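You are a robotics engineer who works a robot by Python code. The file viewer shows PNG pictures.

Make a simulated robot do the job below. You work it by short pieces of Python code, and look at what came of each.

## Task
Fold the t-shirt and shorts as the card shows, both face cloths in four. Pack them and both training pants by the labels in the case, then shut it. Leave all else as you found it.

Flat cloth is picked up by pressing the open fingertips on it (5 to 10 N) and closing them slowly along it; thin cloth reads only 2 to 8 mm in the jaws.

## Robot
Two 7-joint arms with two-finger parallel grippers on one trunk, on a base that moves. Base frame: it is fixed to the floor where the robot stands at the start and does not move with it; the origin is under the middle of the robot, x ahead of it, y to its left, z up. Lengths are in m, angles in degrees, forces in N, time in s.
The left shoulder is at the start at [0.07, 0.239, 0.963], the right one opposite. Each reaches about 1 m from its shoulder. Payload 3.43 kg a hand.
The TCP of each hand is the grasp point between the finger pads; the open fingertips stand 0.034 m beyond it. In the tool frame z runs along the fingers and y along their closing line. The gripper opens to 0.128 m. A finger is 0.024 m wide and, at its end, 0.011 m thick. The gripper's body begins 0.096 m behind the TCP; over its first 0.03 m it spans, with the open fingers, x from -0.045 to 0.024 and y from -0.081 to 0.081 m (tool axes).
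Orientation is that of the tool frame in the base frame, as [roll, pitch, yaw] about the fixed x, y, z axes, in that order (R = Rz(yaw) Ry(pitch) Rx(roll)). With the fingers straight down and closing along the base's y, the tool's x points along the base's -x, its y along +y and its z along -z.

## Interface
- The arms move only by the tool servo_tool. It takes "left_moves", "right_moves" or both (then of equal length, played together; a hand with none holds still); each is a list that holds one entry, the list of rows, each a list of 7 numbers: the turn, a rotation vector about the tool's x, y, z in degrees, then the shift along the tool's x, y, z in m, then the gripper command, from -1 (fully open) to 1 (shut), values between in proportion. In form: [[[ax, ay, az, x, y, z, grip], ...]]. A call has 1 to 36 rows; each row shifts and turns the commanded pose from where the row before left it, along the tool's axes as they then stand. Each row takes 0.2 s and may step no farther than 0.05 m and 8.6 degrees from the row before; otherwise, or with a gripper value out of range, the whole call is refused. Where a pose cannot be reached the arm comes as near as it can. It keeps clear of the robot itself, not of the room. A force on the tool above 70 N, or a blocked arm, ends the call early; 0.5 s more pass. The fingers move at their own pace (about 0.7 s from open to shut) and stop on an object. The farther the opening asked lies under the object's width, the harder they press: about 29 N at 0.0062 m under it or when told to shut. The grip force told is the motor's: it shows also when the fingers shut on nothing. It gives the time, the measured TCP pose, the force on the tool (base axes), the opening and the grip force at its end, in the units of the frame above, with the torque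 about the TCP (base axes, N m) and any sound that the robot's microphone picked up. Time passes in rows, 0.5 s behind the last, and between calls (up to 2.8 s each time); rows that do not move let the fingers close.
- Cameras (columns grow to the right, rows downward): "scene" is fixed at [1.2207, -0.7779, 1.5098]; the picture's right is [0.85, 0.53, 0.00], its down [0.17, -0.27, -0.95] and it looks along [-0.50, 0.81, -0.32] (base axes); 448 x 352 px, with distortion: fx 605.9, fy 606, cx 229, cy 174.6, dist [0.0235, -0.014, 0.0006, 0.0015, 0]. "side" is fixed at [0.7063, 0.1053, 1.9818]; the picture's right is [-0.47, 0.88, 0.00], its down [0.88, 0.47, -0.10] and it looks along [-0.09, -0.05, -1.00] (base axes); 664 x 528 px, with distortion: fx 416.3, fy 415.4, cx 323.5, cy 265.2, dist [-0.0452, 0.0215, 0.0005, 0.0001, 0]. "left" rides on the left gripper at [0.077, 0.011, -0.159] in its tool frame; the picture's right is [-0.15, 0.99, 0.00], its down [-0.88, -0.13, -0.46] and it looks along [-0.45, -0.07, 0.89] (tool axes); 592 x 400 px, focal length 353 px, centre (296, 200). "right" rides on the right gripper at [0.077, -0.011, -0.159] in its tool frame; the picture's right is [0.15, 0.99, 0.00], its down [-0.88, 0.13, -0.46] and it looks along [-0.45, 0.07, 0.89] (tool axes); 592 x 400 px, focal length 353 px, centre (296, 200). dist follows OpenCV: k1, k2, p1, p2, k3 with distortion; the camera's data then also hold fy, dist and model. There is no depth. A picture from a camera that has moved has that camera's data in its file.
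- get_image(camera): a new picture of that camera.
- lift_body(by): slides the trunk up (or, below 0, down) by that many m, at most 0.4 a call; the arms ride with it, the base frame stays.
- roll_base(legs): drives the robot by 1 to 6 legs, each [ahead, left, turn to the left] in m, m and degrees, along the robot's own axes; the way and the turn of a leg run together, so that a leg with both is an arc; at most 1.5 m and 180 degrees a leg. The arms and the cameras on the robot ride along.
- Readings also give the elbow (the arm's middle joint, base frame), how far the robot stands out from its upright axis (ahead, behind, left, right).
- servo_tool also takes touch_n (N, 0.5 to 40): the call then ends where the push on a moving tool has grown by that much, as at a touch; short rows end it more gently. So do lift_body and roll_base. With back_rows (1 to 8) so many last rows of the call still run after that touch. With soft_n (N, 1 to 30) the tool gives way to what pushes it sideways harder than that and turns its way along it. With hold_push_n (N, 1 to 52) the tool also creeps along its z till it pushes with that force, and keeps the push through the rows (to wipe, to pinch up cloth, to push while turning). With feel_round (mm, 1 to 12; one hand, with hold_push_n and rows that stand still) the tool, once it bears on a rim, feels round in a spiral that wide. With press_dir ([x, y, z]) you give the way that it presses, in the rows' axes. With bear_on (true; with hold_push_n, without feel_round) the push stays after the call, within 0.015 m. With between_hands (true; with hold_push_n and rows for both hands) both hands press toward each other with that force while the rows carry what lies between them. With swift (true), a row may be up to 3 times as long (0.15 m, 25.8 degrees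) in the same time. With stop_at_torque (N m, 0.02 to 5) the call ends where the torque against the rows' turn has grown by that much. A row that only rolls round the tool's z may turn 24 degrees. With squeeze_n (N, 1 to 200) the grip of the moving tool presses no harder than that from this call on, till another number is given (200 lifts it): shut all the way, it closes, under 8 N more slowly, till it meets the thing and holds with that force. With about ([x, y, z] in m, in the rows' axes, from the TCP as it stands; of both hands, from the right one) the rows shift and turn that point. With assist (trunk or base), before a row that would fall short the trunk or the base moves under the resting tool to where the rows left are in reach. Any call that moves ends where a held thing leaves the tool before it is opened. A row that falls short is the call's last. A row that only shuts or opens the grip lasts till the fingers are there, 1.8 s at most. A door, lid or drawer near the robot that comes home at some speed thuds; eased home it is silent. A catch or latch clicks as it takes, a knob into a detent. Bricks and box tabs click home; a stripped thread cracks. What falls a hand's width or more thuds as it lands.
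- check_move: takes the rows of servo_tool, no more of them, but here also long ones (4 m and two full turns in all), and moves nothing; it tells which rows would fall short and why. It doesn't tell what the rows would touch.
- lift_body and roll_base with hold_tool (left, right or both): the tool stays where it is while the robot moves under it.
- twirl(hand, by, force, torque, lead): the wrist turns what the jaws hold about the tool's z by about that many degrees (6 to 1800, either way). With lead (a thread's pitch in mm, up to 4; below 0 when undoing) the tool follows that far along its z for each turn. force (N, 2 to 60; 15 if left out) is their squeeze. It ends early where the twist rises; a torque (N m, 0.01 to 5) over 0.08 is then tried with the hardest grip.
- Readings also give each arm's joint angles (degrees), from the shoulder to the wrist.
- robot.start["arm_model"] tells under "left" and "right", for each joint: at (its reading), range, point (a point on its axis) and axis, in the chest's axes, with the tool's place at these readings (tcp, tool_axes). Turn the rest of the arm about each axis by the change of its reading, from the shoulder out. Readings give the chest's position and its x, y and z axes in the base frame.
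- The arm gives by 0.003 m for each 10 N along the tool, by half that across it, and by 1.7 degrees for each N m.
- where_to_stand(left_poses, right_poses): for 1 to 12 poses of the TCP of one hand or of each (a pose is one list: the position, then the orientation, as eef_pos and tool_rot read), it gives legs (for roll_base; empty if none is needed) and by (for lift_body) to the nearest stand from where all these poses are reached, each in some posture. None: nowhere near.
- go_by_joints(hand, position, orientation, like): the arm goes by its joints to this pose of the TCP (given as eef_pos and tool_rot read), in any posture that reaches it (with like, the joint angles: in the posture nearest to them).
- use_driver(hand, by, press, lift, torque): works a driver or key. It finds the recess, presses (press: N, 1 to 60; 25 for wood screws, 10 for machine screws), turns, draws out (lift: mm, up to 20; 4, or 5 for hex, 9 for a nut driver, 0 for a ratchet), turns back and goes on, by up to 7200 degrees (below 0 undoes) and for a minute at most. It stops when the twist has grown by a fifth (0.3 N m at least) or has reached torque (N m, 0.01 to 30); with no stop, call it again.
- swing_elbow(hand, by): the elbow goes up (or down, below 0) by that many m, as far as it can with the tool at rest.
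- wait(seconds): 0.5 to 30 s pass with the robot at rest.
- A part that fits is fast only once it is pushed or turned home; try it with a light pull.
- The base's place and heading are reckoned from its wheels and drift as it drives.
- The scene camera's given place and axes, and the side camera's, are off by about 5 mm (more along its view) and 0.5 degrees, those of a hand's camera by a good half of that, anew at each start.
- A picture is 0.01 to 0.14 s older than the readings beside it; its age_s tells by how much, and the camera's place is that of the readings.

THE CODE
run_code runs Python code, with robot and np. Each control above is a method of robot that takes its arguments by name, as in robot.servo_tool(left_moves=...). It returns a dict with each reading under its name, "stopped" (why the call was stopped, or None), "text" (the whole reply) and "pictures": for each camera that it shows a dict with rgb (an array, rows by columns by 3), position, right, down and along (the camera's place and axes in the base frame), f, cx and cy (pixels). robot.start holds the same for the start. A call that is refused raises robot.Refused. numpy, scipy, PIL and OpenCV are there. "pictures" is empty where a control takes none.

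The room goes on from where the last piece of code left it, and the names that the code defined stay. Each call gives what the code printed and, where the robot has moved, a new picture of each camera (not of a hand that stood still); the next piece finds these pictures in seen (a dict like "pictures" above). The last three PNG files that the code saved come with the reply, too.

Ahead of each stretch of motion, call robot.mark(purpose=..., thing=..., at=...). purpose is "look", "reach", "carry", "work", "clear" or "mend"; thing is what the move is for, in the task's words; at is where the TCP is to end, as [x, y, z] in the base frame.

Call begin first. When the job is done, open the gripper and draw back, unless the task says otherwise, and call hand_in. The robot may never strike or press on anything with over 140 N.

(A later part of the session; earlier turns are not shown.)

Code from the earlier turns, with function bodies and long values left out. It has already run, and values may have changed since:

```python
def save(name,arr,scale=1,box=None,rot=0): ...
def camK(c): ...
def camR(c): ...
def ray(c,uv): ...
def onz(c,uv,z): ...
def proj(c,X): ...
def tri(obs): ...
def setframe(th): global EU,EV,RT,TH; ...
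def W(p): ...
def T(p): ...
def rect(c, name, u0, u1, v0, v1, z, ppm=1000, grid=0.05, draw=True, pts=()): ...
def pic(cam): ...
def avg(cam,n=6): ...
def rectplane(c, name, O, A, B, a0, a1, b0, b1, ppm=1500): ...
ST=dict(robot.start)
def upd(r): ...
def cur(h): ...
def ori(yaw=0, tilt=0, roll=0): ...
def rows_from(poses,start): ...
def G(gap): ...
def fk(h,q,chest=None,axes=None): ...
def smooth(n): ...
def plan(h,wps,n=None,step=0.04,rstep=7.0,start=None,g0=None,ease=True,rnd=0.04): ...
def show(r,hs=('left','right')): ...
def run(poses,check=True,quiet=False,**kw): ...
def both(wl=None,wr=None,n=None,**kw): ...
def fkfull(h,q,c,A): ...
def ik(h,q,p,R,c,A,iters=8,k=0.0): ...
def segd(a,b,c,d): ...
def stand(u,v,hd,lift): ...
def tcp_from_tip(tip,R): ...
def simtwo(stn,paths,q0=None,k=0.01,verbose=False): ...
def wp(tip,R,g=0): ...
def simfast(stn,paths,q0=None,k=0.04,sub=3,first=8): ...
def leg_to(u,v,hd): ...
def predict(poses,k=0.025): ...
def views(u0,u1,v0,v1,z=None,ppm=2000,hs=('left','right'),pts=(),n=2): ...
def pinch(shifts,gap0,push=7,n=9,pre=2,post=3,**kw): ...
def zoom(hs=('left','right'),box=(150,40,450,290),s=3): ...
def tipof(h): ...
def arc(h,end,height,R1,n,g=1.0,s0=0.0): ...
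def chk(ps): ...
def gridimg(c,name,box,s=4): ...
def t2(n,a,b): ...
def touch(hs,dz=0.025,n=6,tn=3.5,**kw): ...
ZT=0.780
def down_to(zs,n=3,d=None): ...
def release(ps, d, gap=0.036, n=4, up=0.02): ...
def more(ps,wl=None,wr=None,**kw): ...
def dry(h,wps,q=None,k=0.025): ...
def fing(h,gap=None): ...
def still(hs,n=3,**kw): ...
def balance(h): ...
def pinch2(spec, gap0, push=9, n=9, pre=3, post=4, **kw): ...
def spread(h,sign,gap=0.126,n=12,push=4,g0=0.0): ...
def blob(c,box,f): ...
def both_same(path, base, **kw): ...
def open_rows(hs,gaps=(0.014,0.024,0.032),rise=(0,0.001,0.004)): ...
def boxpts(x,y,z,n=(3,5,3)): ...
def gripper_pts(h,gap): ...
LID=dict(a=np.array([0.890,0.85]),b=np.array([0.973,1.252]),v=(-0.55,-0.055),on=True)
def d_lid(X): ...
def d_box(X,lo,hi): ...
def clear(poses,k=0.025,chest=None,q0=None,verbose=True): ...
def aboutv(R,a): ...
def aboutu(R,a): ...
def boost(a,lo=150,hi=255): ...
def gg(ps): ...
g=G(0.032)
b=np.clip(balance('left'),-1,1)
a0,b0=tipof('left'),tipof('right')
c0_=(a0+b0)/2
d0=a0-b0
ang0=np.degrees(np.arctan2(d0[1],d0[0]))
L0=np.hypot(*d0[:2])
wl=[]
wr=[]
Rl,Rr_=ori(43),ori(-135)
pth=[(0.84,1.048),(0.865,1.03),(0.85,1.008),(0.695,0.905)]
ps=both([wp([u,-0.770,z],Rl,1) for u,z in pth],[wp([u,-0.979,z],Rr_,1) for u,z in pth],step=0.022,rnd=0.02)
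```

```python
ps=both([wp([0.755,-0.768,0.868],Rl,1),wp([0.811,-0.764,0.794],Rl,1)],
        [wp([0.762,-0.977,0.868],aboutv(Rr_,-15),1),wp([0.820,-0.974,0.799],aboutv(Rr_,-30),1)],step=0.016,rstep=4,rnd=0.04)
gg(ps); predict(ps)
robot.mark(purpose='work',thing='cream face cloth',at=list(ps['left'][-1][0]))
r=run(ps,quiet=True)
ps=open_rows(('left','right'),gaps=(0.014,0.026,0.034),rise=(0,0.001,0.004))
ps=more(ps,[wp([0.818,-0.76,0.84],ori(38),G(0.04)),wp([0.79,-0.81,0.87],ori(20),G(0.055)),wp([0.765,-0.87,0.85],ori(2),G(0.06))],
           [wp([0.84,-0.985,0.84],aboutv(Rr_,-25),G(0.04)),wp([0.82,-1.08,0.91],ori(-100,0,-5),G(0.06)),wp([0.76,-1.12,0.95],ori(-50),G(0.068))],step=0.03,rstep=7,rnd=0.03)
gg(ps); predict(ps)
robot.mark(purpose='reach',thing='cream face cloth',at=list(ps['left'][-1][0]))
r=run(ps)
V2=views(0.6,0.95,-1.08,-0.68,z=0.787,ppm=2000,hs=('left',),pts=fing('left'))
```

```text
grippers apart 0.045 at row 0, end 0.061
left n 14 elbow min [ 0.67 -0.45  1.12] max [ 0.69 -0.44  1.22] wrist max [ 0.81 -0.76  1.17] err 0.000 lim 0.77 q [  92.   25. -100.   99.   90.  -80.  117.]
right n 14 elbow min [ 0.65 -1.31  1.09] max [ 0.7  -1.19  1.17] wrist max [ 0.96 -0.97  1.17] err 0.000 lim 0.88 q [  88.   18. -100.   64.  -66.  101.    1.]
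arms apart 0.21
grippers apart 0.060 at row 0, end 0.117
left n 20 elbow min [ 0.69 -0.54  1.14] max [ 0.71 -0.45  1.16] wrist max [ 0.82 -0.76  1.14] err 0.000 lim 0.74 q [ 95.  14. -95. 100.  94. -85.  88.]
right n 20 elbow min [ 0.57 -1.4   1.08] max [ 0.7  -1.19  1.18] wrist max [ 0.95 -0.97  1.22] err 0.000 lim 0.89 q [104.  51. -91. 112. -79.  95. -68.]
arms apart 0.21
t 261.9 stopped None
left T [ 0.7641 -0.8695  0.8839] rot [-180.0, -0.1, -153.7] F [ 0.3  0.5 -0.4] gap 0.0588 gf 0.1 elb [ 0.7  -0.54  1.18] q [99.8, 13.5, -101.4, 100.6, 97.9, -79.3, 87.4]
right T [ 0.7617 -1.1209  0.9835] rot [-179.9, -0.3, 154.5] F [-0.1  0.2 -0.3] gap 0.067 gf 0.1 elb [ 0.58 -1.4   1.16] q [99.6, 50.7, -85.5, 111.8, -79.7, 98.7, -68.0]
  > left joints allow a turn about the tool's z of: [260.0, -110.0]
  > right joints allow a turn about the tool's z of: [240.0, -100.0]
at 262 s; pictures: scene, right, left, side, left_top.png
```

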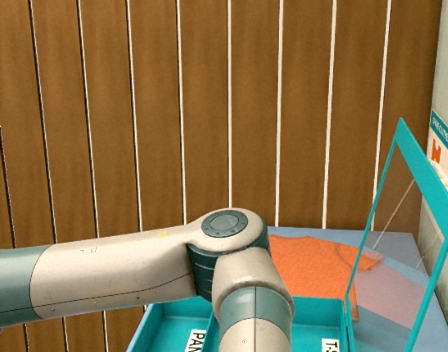

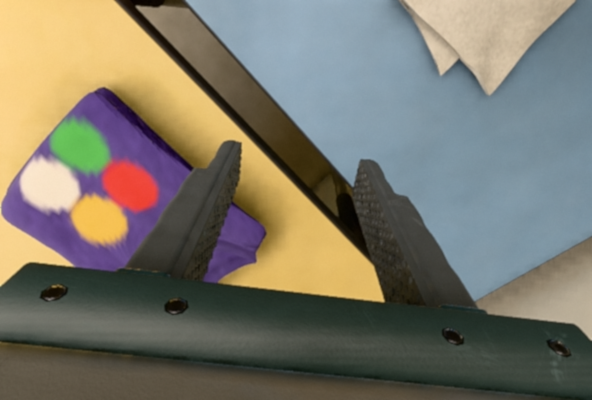

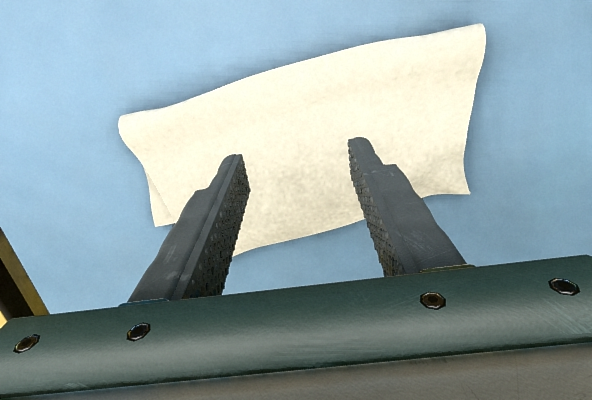

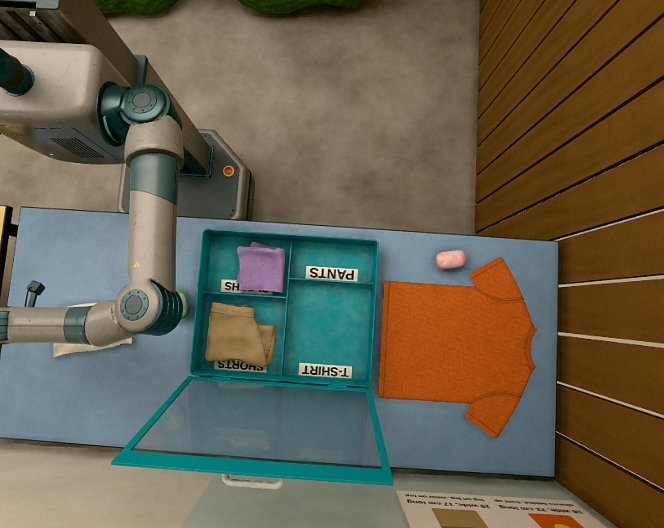

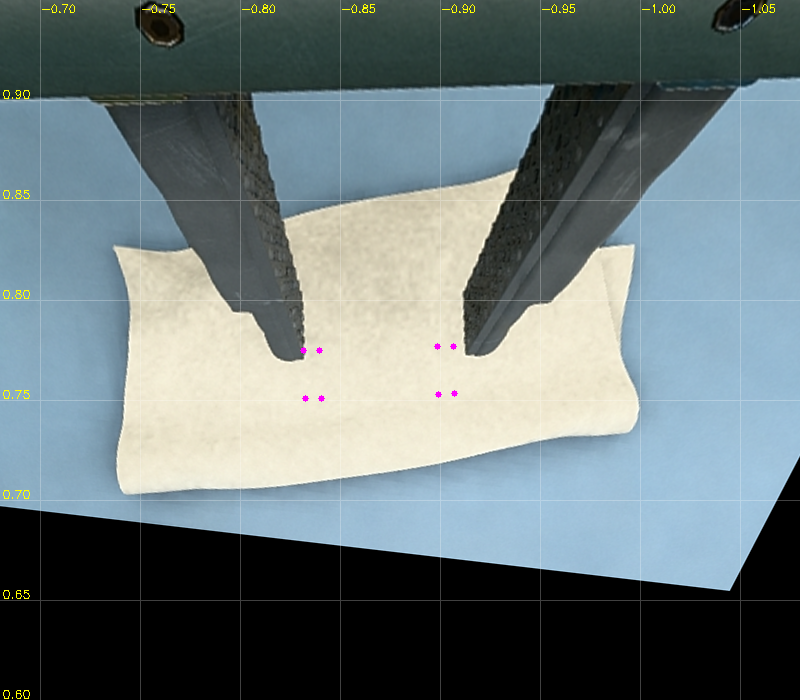

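```python
RV=avg('right',3)
rect(RV,'r.png',0.7,0.95,-1.08,-0.83,0.786,ppm=3200);
print(T(onz(RV,(490,95),0.786)),T(onz(RV,(443,75),0.785)))
```

```text
[ 0.8786 -0.9692  0.786 ] [ 0.8319 -0.9939  0.785 ]
at 262 s; pictures: r.png
```

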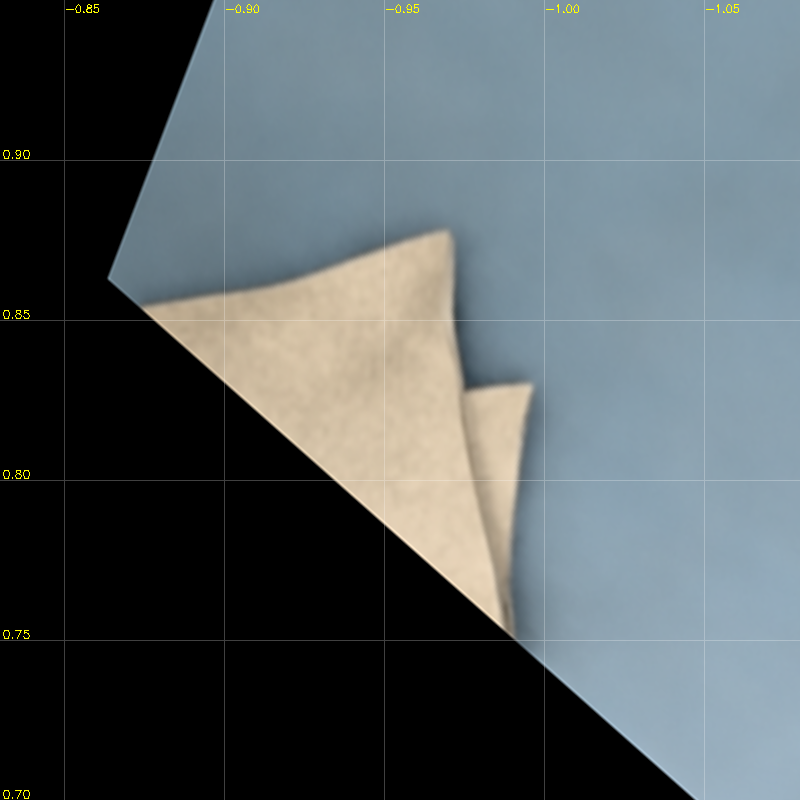

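```python
g=G(0.032)
ps=both([wp([0.855,-0.95,0.835],ori(-33),g),wp([0.862,-0.956,0.789],ori(-37),g)],[wp([0.76,-1.17,0.97],ori(-25),G(0.068)),wp([0.75,-1.19,0.98],ori(-10),G(0.068))],step=0.022,rnd=0.025); gg(ps); predict(ps)
robot.mark(purpose='mend',thing='cream face cloth',at=list(ps['left'][-1][0]))
r=run(ps,quiet=True)
still(['left'],4,hold_push_n=7); b=np.clip(balance('left'),-1,1)
r=pinch2({'left':([0,0,0],0.8*b,0.8*b)},0.032,push=8,n=7,pre=1,post=5)
zoom(('left',),box=(0,0,592,290),s=2)
```

```text
grippers apart 0.105 at row 2, end 0.134
left n 9 elbow min [ 0.71 -0.65  1.1 ] max [ 0.71 -0.55  1.17] wrist max [ 0.86 -0.88  1.12] err 0.000 lim 0.75 q [ 89.  -2. -97.  68.  91. -83.  32.]
right n 9 elbow min [ 0.53 -1.44  1.16] max [ 0.57 -1.4   1.17] wrist max [ 0.76 -1.13  1.25] err 0.000 lim 0.89 q [ 103.   58.  -85.  111.  -78.  102. -116.]
arms apart 0.24
left F tool [-0.4  0.7 -8.1] load centre y -0.0214 of +-0.0204, x 0.0164 tool y in table [0.603 0.798 0.   ] z 0.8171
t 269.7 stopped None
left T [ 0.8622 -0.9569  0.8172] rot [-179.4, 0.1, 167.4] F [ 0.5 -0.   8. ] gap 0.003 gf 29.0 elb [ 0.71 -0.66  1.11] q [90.0, -1.9, -100.4, 67.4, 94.4, -80.0, 31.9]
  > left joints allow a turn about the tool's z of: [200.0, -140.0]
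at 270 s; pictures: scene, right, left, side, zoom.png
```

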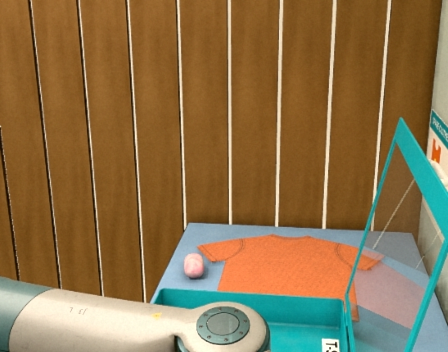

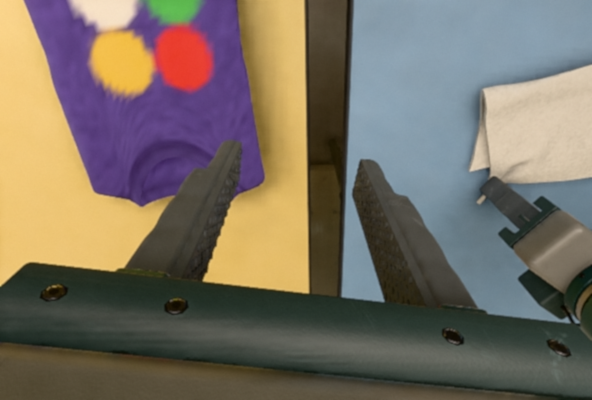

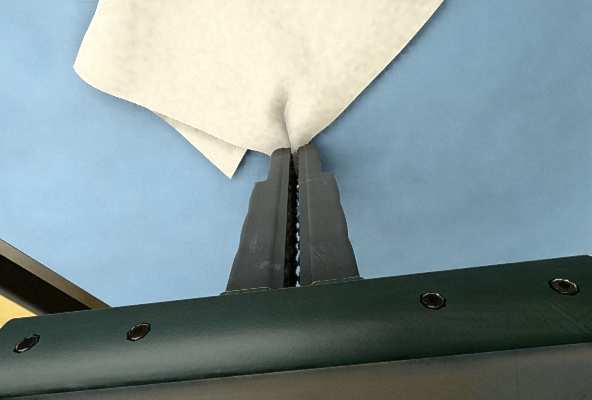

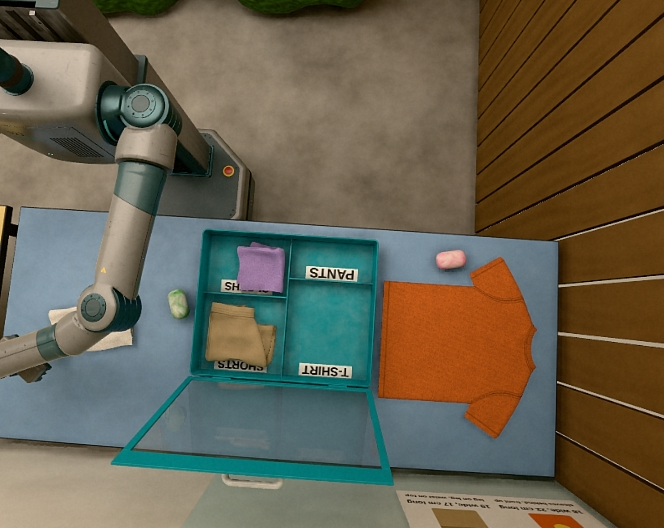

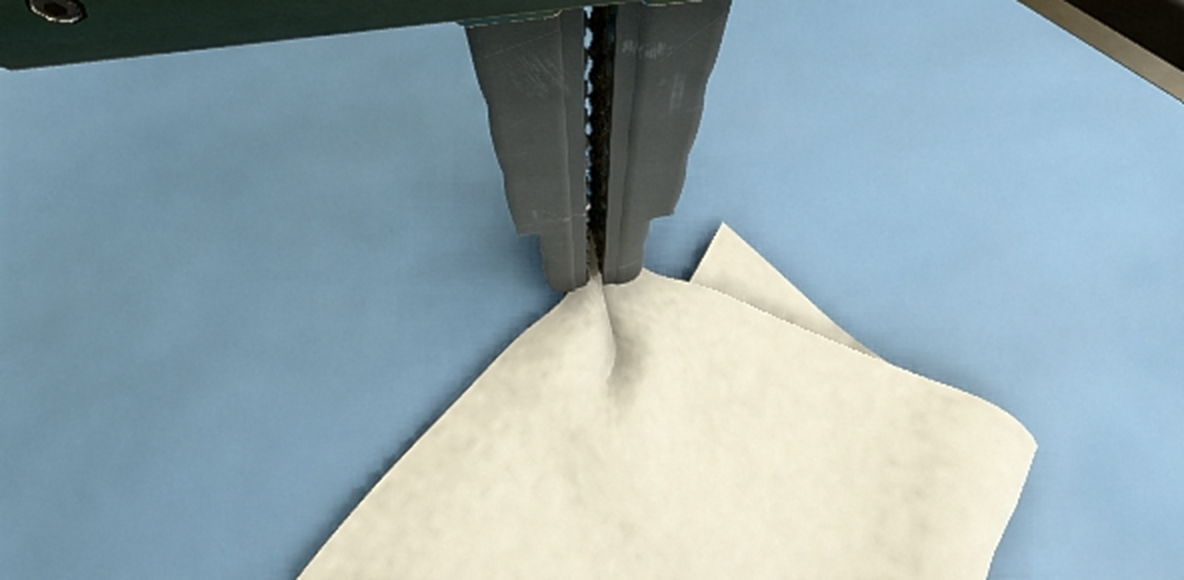

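```python
import inspect
print(LID)
c=avg('side',4); rect(c,'side_top.png',0.42,1.15,-1.15,0.5,ZT,ppm=800)
LV=avg('left',2); save('l.png',LV['rgb'],2,rot=180)
RV=avg('right',2); save('r.png',RV['rgb'],2,rot=180)
```

```text
{'a': array([0.89, 0.85]), 'b': array([0.973, 1.252]), 'v': (-0.55, -0.055), 'on': True}
at 270 s; pictures: side_top.png, l.png, r.png
```

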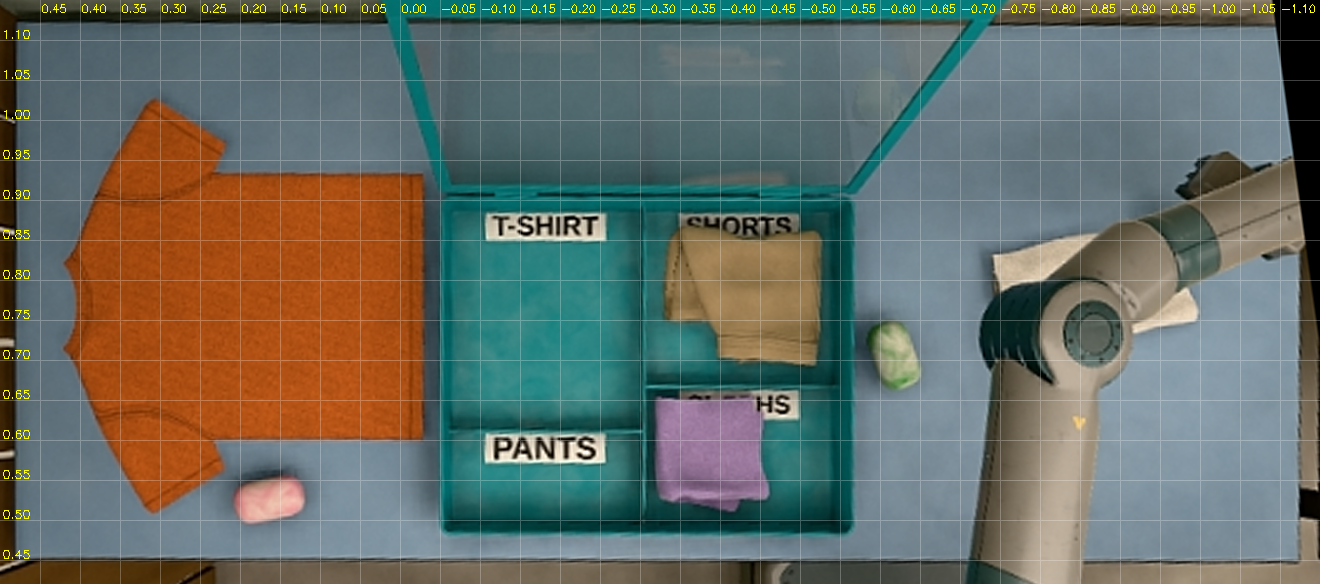

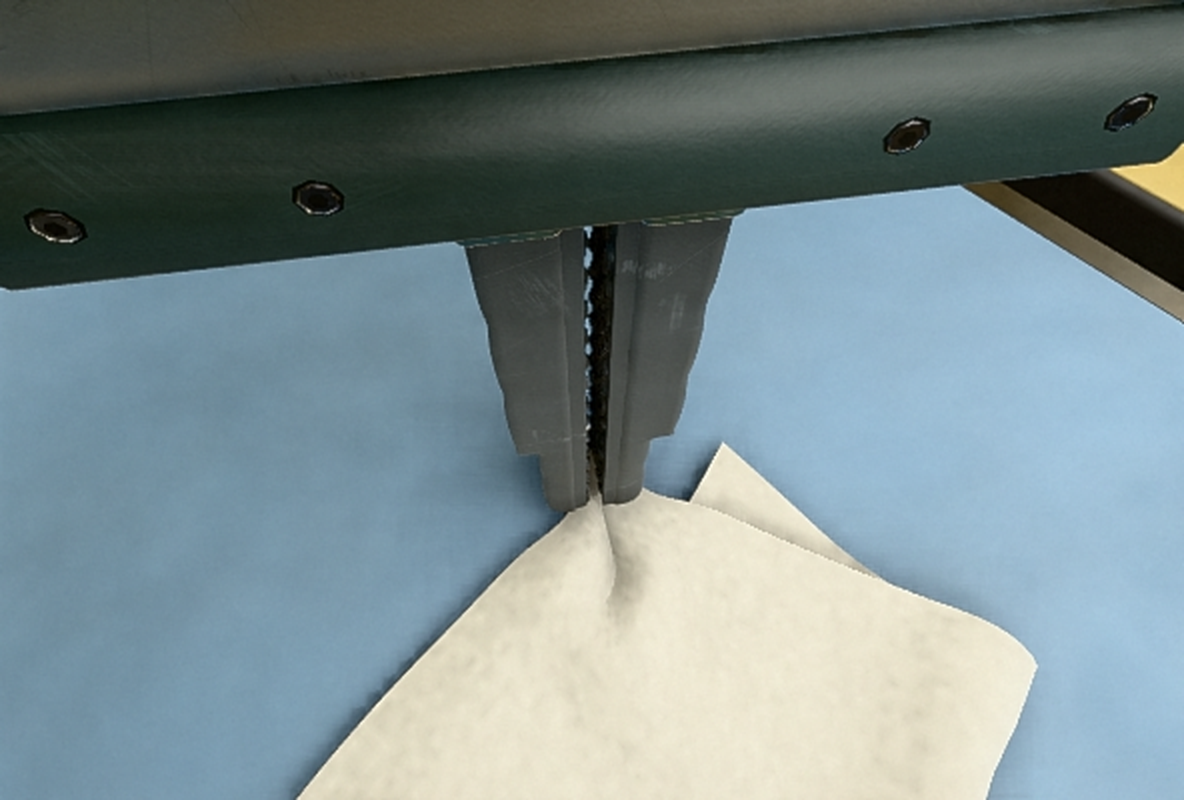

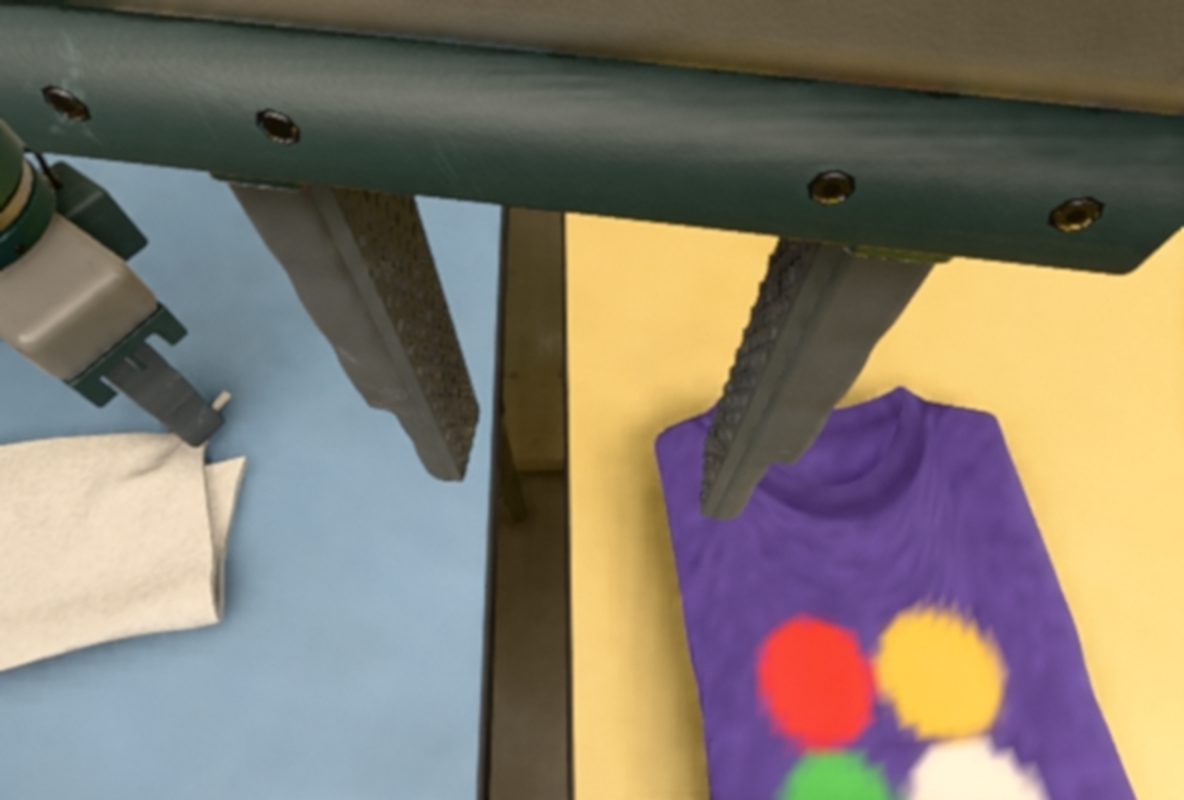

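```python
V_=views(0.66,0.95,-1.06,-0.70,z=0.785,ppm=2200)
print(tipof('left'), ST['left_finger_gap'], ZT)
```

```text
[ 0.862  -0.9572  0.7832] 0.003 0.78
at 270 s; pictures: left_top.png, right_top.png
```

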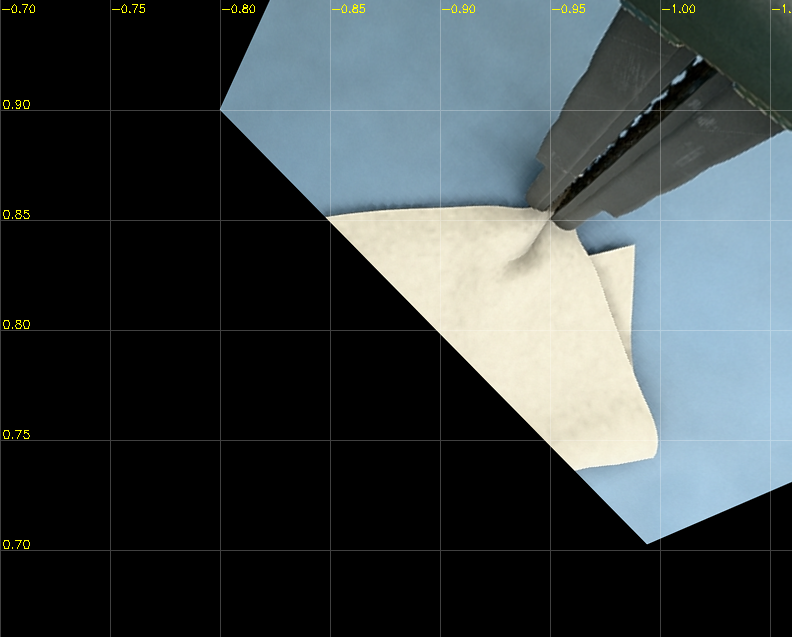

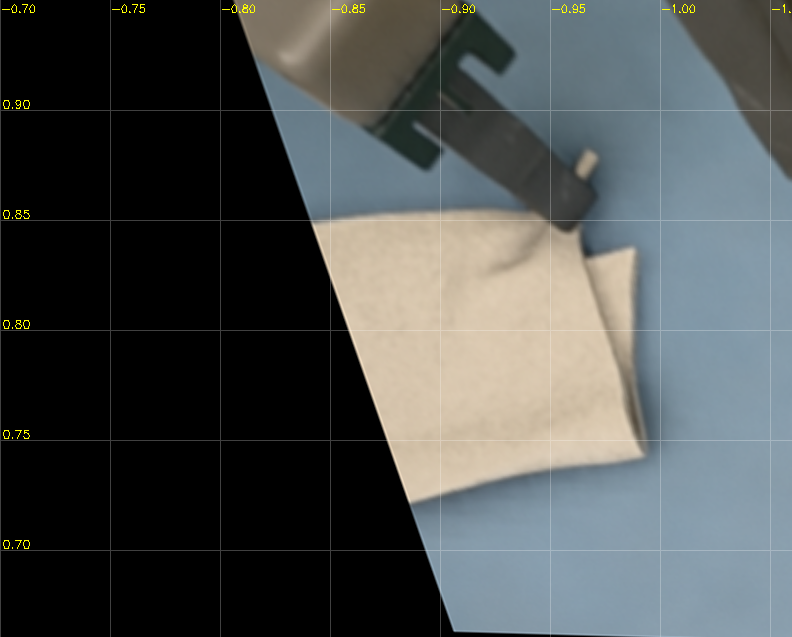

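```python
R=ori(-37)
ps=both([wp([0.845,-0.952,0.825],R,1),wp([0.752,-0.945,0.866],R,1)],step=0.02,rnd=0.03)
ps=more(ps,[wp([0.785,-0.965,0.842],R,1),wp([0.821,-0.976,0.795],R,1)],step=0.018,rnd=0.03)
predict(ps); gg(ps)
robot.mark(purpose='mend',thing='cream face cloth',at=list(map(float,ps['left'][-1][0])))
r=run(ps)
V_=views(0.66,0.95,-1.06,-0.70,z=0.785,ppm=2200)
```

```text
left n 16 elbow min [ 0.71 -0.66  1.1 ] max [ 0.71 -0.61  1.15] wrist max [ 0.86 -0.94  1.14] err 0.000 lim 0.75 q [ 88.  -2. -95.  75.  90. -84.  40.]
arms apart 0.23
grippers apart 0.095 at row 12, end 0.100
t 273.4 stopped None
left T [ 0.8201 -0.9753  0.8258] rot [-179.8, -0.1, 167.4] F [-0.5  0.2  1.5] gap 0.003 gf 29.1 elb [ 0.71 -0.66  1.12] q [91.4, -2.2, -100.5, 75.1, 94.3, -80.1, 39.8]
  > left joints allow a turn about the tool's z of: [210.0, -130.0]
at 273 s; pictures: scene, left, side, left_top.png, right_top.png
```

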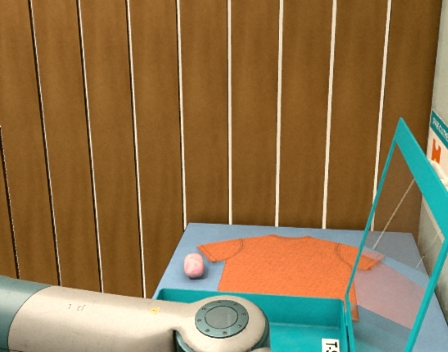

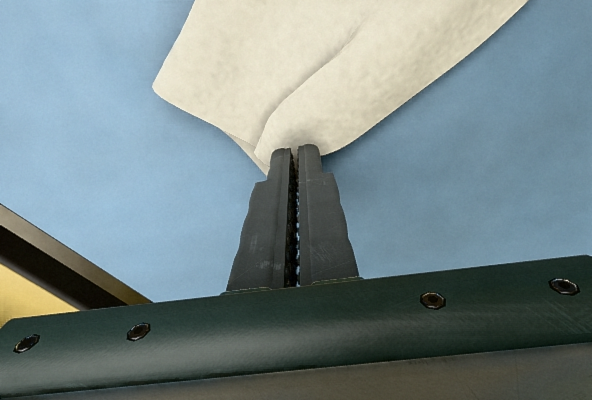

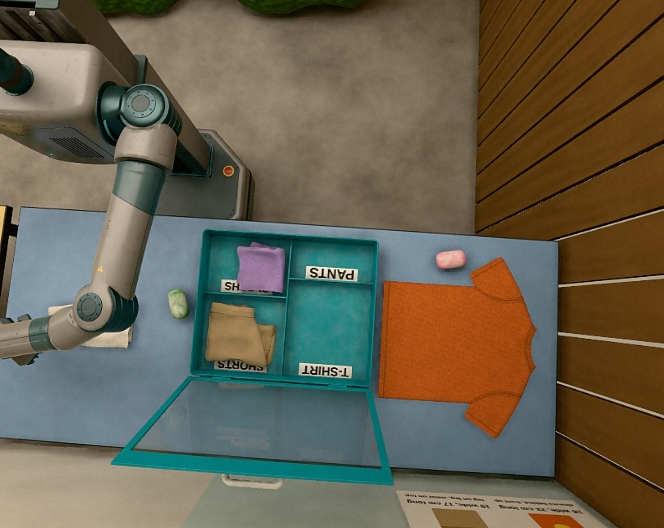

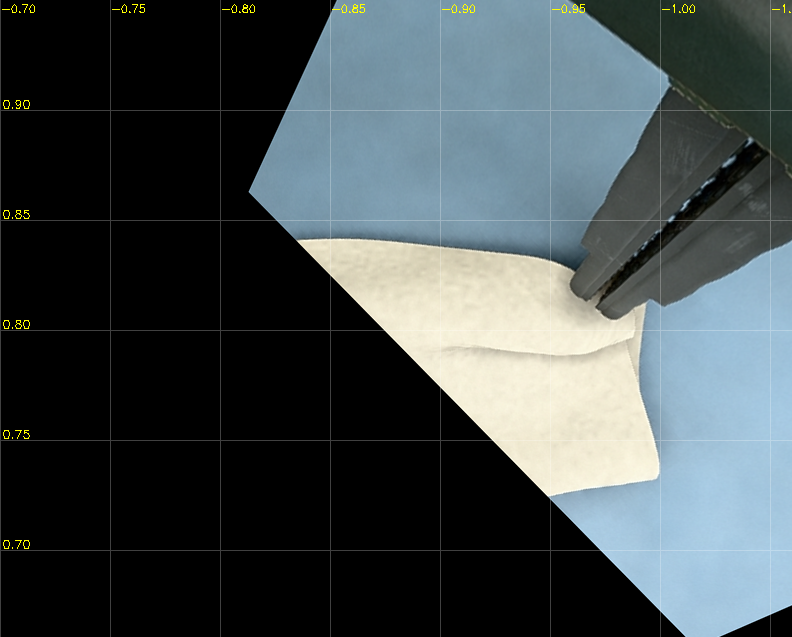

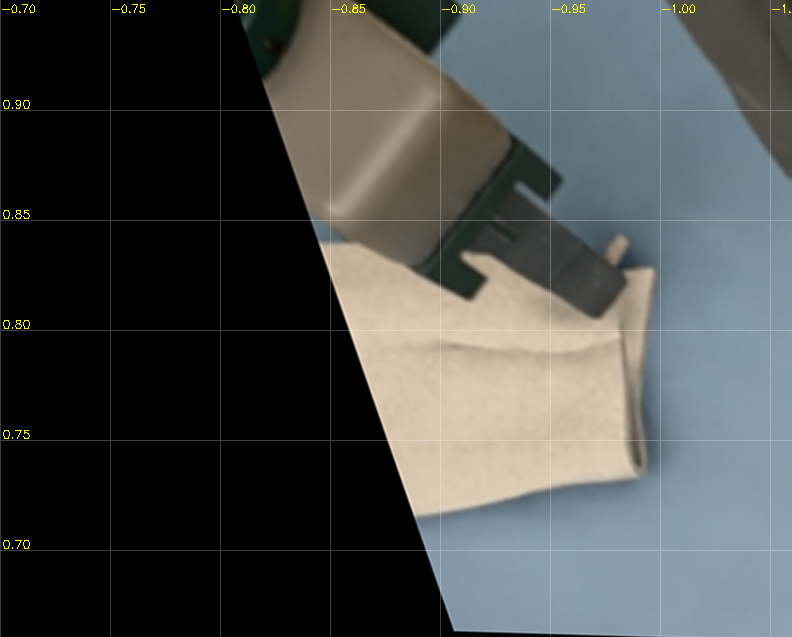

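```python
def gdist(pl,Rl,gl,pr,Rr,gr):
    A=Rl.apply(gripper_pts('left',gl))+W(tcp_from_tip(pl,Rl)); B=Rr.apply(gripper_pts('right',gr))+W(tcp_from_tip(pr,Rr))
    return np.linalg.norm(A[:,None]-B[None],axis=2).min(), B[:,2].min()
pl=np.array([0.818,-0.978,0.785])
out=[]
for lu,lv in[(0,0),(-10,0),(-10,-10),(-15,-10),(0,-15)]:
  Rl=aboutu(aboutv(ori(-37),lu),lv)
  for yaw in(-37,-20,0,20):
    for a in(20,30,40):
      for b in(0,15,25,35):
        Rr=aboutu(aboutv(ori(yaw),a),b)
        d,zm=gdist(pl,Rl,0.003,np.array([0.772,-0.968,0.788]),Rr,0.0)
        out.append((round(d,3),lu,lv,yaw,a,b,round(zm,3)))
out.sort(reverse=True)
for o in out[:12]: print(o)
print([o for o in out if o[1]==0 and o[2]==0][:10])
print(len(gripper_pts('left',0.0)))
zoom(('left','right'),box=(150,40,520,290),s=2)
```

```text
(np.float64(0.024), 0, 0, -20, 40, 15, np.float64(0.778))
(np.float64(0.024), 0, 0, -20, 40, 0, np.float64(0.779))
(np.float64(0.024), -10, 0, -20, 40, 0, np.float64(0.779))
(np.float64(0.024), -10, 0, -37, 40, 0, np.float64(0.778))
(np.float64(0.024), -10, -10, -20, 40, 0, np.float64(0.779))
(np.float64(0.024), -10, -10, -37, 40, 0, np.float64(0.778))
(np.float64(0.024), -15, -10, -20, 40, 0, np.float64(0.779))
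(np.float64(0.023), 0, 0, -20, 40, 35, np.float64(0.778))
(np.float64(0.023), 0, 0, -20, 40, 25, np.float64(0.778))
(np.float64(0.023), 0, -15, -20, 40, 0, np.float64(0.779))
(np.float64(0.023), -10, 0, 20, 40, 0, np.float64(0.779))
(np.float64(0.023), -10, 0, 0, 40, 0, np.float64(0.78))
[(np.float64(0.024), 0, 0, -20, 40, 15, np.float64(0.778)), (np.float64(0.024), 0, 0, -20, 40, 0, np.float64(0.779)), (np.float64(0.023), 0, 0, -20, 40, 35, np.float64(0.778)), (np.float64(0.023), 0, 0, -20, 40, 25, np.float64(0.778)), (np.float64(0.022), 0, 0, 20, 40, 0, np.float64(0.779)), (np.float64(0.022), 0, 0, 0, 40, 25, np.float64(0.777)), (np.float64(0.022), 0, 0, 0, 40, 15, np.float64(0.778)), (np.float64(0.022), 0, 0, 0, 40, 0, np.float64(0.78)), (np.float64(0.022), 0, 0, -37, 40, 25, np.float64(0.779)), (np.float64(0.022), 0, 0, -37, 40, 15, np.float64(0.779))]
159
at 273 s; pictures: zoom.png
```

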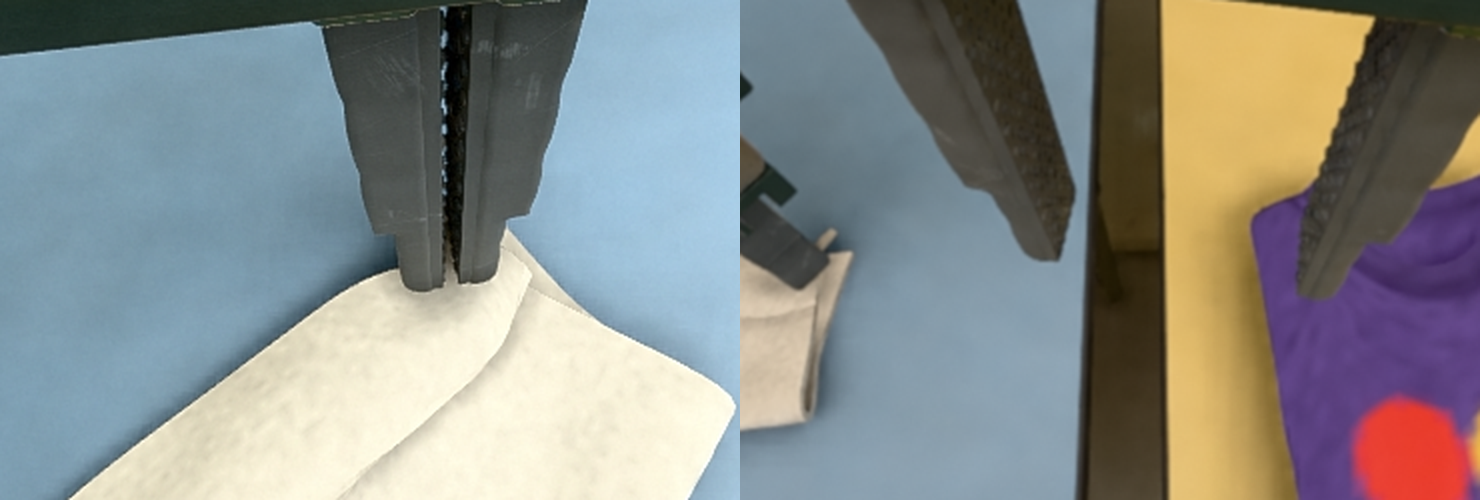

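```python
Rr=aboutu(aboutv(ori(-15),35),8); Rl=ori(-37)
def bodyd(ps):
    m=9
    for (p,R,g),(p2,R2,g2) in zip(ps['left'],ps['right']):
        X=gripper_pts('left',(1-g)*0.064); Y=gripper_pts('right',(1-g2)*0.064)
        X=X[X[:,2]<-0.02]; Y=Y[Y[:,2]<-0.02]
        m=min(m,np.linalg.norm((R.apply(X)+p)[:,None]-(R2.apply(Y)+p2)[None],axis=2).min())
    return m
ps=both([wp([0.813,-0.979,0.791],Rl,1)],[wp([0.72,-1.05,0.88],Rr,G(0.012)),wp([0.735,-0.975,0.835],Rr,1),wp([0.768,-0.964,0.806],Rr,1)],step=0.035)
predict(ps); gg(ps); print('bodies',bodyd(ps)); print(chk(ps))
```

```text
left n 11 elbow min [ 0.71 -0.66  1.09] max [ 0.71 -0.66  1.11] wrist max [ 0.82 -0.98  1.06] err 0.000 lim 0.75 q [ 88.  -2. -95.  76.  89. -84.  41.]
right n 11 elbow min [ 0.52 -1.45  1.04] max [ 0.63 -1.33  1.15] wrist max [ 0.73 -0.99  1.24] err 0.026 lim 1.00 q [  78.   39.  -93.  137. -140.   88.  -63.]
arms apart 0.07
grippers apart 0.008 at row 10, end 0.008
bodies 0.007765034017528009
right hand would fall short: row 6, 7 (row 6: joint 4 at its end (1 is at the shoulder); short by 0.024 m and 5.0 degrees; another posture of the arm reaches the last pose; with assist the robot looks for a place from which the rows are in reach)
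at 273 s; pictures: scene, side
```

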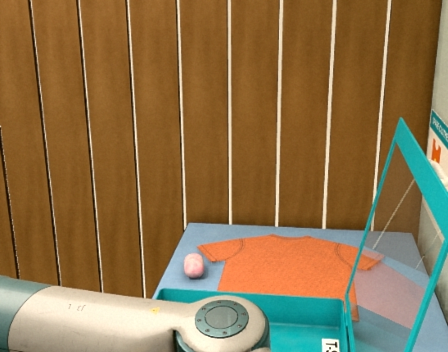

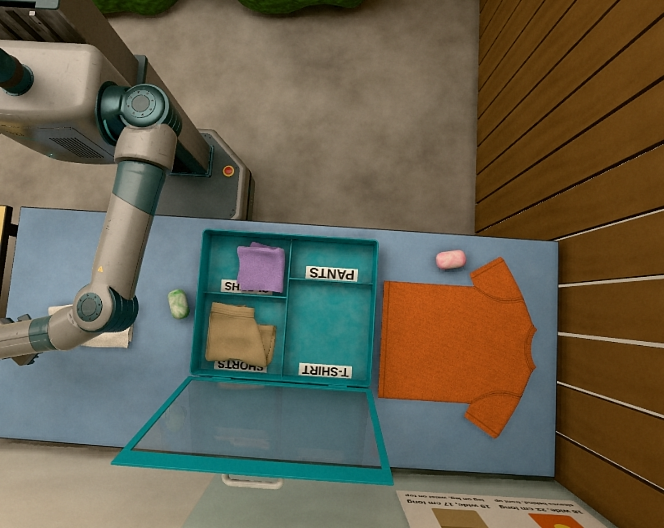

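```python
XL=gripper_pts('left',0.003); XL=XL[XL[:,2]<-0.02]; XR=gripper_pts('right',0.0); XR=XR[XR[:,2]<-0.02]
def bd(pl,Rl,pr,Rr):
    A=Rl.apply(XL)+W(tcp_from_tip(pl,Rl)); B=Rr.apply(XR)+W(tcp_from_tip(pr,Rr))
    return np.linalg.norm(A[:,None]-B[None],axis=2).min()
pl=np.array([0.813,-0.979,0.786]); out=[]
for lu,lv in[(0,0),(-10,0),(-10,-10),(-18,-8),(0,-15),(-10,-20)]:
  Rl=aboutu(aboutv(ori(-37),lu),lv)
  wl=pl-0.27*T(Rl.as_matrix()[:,2])
  for yaw in(-30,-10,10,30,50):
    for a in(10,20,28,35):
      for b in(0,15,25,35):
        Rr=aboutu(aboutv(ori(yaw),a),b)
        d=min(bd(pl,Rl,np.array([0.765,-0.966,z]),Rr) for z in(0.79,0.81))
        out.append((round(float(d),3),lu,lv,yaw,a,b,round(float(np.linalg.norm(wl-[0.286,-0.607,1.113])),2)))
out.sort(reverse=True)
for key in[(0,0),(-10,0),(-10,-10),(-18,-8),(0,-15),(-10,-20)]:
    print([o for o in out if o[1:3]==key][:5])
```

```text
[(0.022, 0, 0, 10, 35, 0, 0.65), (0.021, 0, 0, 10, 35, 15, 0.65), (0.021, 0, 0, -10, 35, 25, 0.65), (0.02, 0, 0, 50, 35, 35, 0.65), (0.02, 0, 0, 10, 35, 35, 0.65)]
[(0.051, -10, 0, -10, 35, 0, 0.69), (0.05, -10, 0, 10, 35, 0, 0.69), (0.044, -10, 0, 10, 35, 15, 0.69), (0.043, -10, 0, 50, 35, 35, 0.69), (0.043, -10, 0, 10, 35, 35, 0.69)]
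[(0.05, -10, -10, 30, 35, 35, 0.66), (0.049, -10, -10, -10, 35, 35, 0.66), (0.048, -10, -10, 10, 35, 0, 0.66), (0.047, -10, -10, 10, 35, 35, 0.66), (0.046, -10, -10, 50, 35, 35, 0.66)]
[(0.067, -18, -8, 30, 35, 35, 0.7), (0.067, -18, -8, 10, 35, 0, 0.7), (0.067, -18, -8, -10, 35, 0, 0.7), (0.065, -18, -8, 10, 35, 35, 0.7), (0.065, -18, -8, -10, 35, 35, 0.7)]
[(0.035, 0, -15, 50, 35, 35, 0.61), (0.034, 0, -15, 30, 35, 35, 0.61), (0.033, 0, -15, 10, 35, 35, 0.61), (0.028, 0, -15, 10, 28, 35, 0.61), (0.025, 0, -15, 50, 28, 35, 0.61)]
[(0.062, -10, -20, 50, 35, 35, 0.64), (0.06, -10, -20, 30, 35, 35, 0.64), (0.06, -10, -20, 10, 35, 35, 0.64), (0.051, -10, -20, 50, 28, 35, 0.64), (0.051, -10, -20, 30, 35, 25, 0.64)]
at 273 s; pictures: none, as the robot has not moved
```

```python
Rl=aboutu(aboutv(ori(-37),-20),-5); Rr=aboutv(ori(-5),30)
ps=both([wp([0.815,-0.978,0.795],Rl,1),wp([0.814,-0.979,0.794],Rl,1)],[wp([0.755,-1.07,0.865],Rr,1),wp([0.76,-0.985,0.825],Rr,1),wp([0.766,-0.966,0.809],Rr,1)],step=0.03,rstep=6)
ps['left']=plan('left',[wp([0.814,-0.979,0.794],Rl,1)],n=6); ps['left']+=[ps['left'][-1]]*(len(ps['right'])-6)
predict(ps); gg(ps); b_=bodyd(ps); print('bodies',b_); t_=chk(ps); print(t_)
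if b_>0.04 and 'every row is in reach' in t_:
    robot.mark(purpose='mend',thing='cream face cloth',at=list(map(float,ps['right'][-1][0])))
    r=run(ps); zoom(('left','right'),box=(130,20,480,270),s=2)
```

```text
left n 12 elbow min [ 0.71 -0.68  1.06] max [ 0.71 -0.66  1.11] wrist max [ 0.91 -0.96  1.06] err 0.000 lim 0.82 q [ 83.  -6. -88.  54. 102. -94.  22.]
right n 12 elbow min [ 0.54 -1.44  1.07] max [ 0.66 -1.3   1.16] wrist max [ 0.74 -0.97  1.24] err 0.000 lim 0.94 q [  84.   34.  -96.  133. -130.   92.  -75.]
arms apart 0.08
grippers apart 0.029 at row 11, end 0.029
bodies 0.062268792615837815
every row is in reach
t 276.5 stopped None
left T [ 0.8258 -0.9768  0.8252] rot [-164.0, -12.5, 165.0] F [0.1 0.6 0. ] gap 0.0026 gf 28.8 elb [ 0.71 -0.68  1.08] q [85.8, -5.6, -93.8, 54.2, 107.8, -90.7, 21.6]
right T [ 0.7482 -0.9656  0.8387] rot [177.1, 29.7, -161.2] F [ 0.9  2.4 -0.4] gap 0.0 gf 22.5 elb [ 0.65 -1.3   1.05] q [80.4, 34.3, -91.9, 133.5, -130.4, 94.7, -77.1]
  > left joints allow a turn about the tool's z of: [190.0, -160.0]
  > right joints allow a turn about the tool's z of: [270.0, -130.0]
at 276 s; pictures: scene, right, left, side, zoom.png
```

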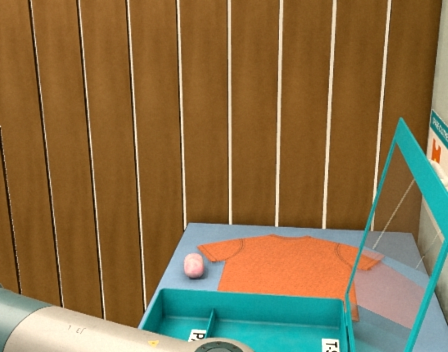

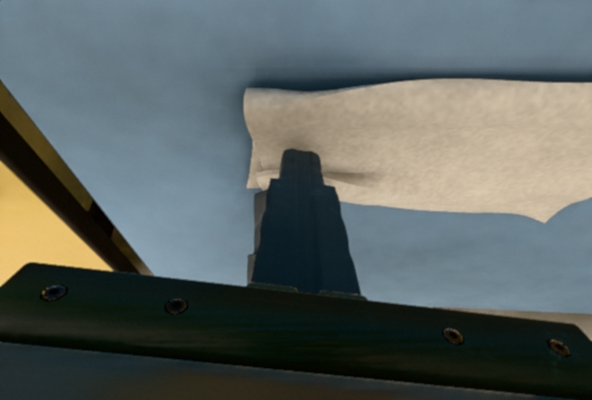

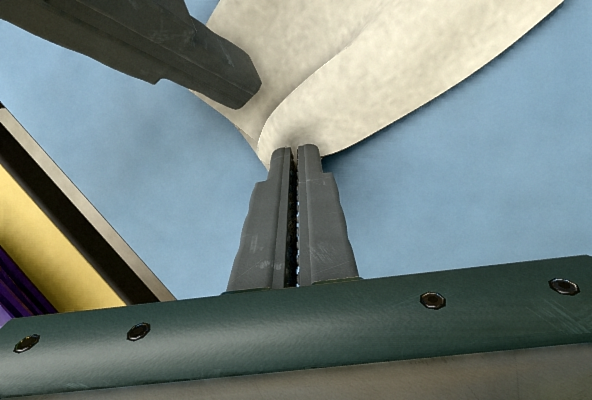

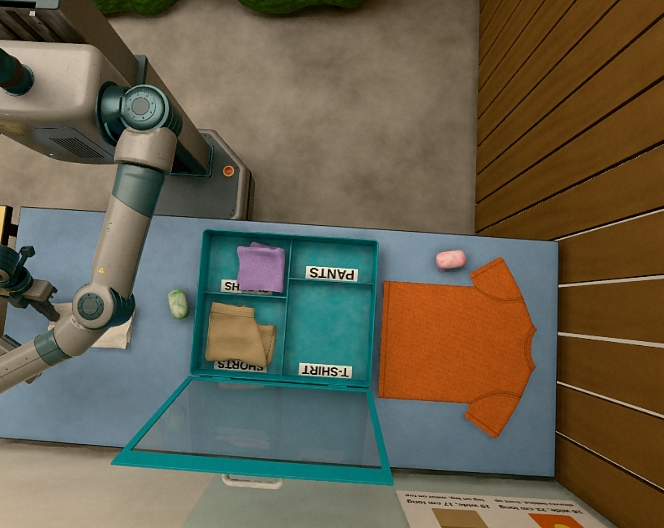

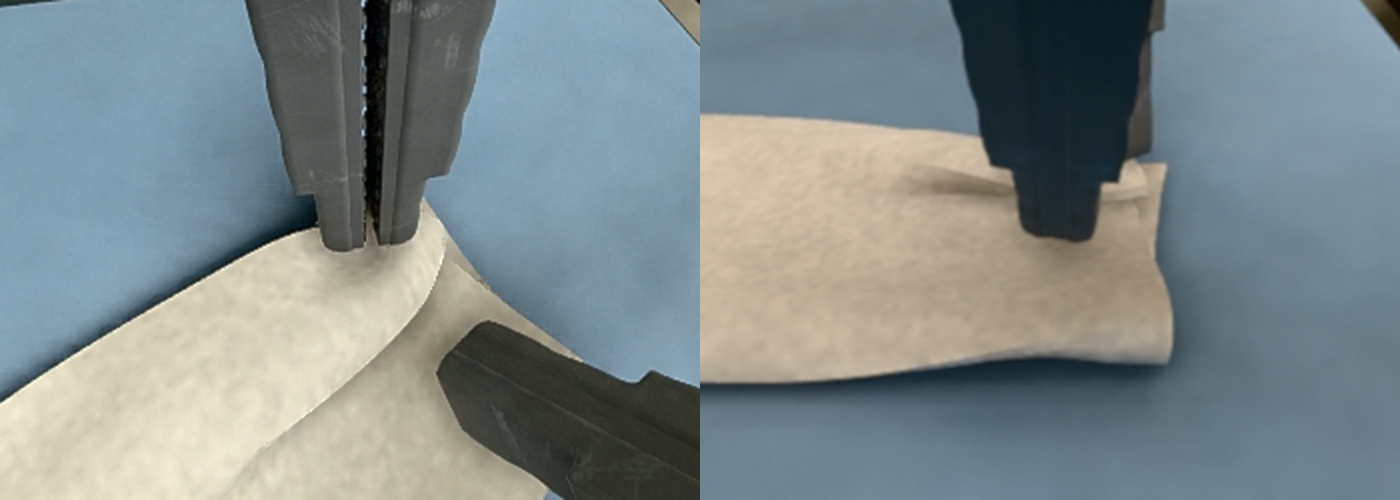

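```python
V_=views(0.68,0.90,-1.04,-0.72,z=0.784,ppm=2400)
print(np.round(fing('left'),3)); print(np.round(fing('right'),3))
```

```text
[[ 0.823 -0.988  0.791]
 [ 0.818 -0.994  0.793]
 [ 0.805 -0.973  0.796]
 [ 0.8   -0.979  0.798]
 [ 0.824 -0.986  0.79 ]
 [ 0.829 -0.98   0.788]
 [ 0.806 -0.971  0.796]
 [ 0.811 -0.965  0.793]]
[[ 0.776 -0.967  0.815]
 [ 0.775 -0.975  0.815]
 [ 0.755 -0.965  0.803]
 [ 0.754 -0.973  0.803]
 [ 0.776 -0.967  0.815]
 [ 0.776 -0.959  0.816]
 [ 0.755 -0.965  0.803]
 [ 0.755 -0.957  0.804]]
at 276 s; pictures: left_top.png, right_top.png
```

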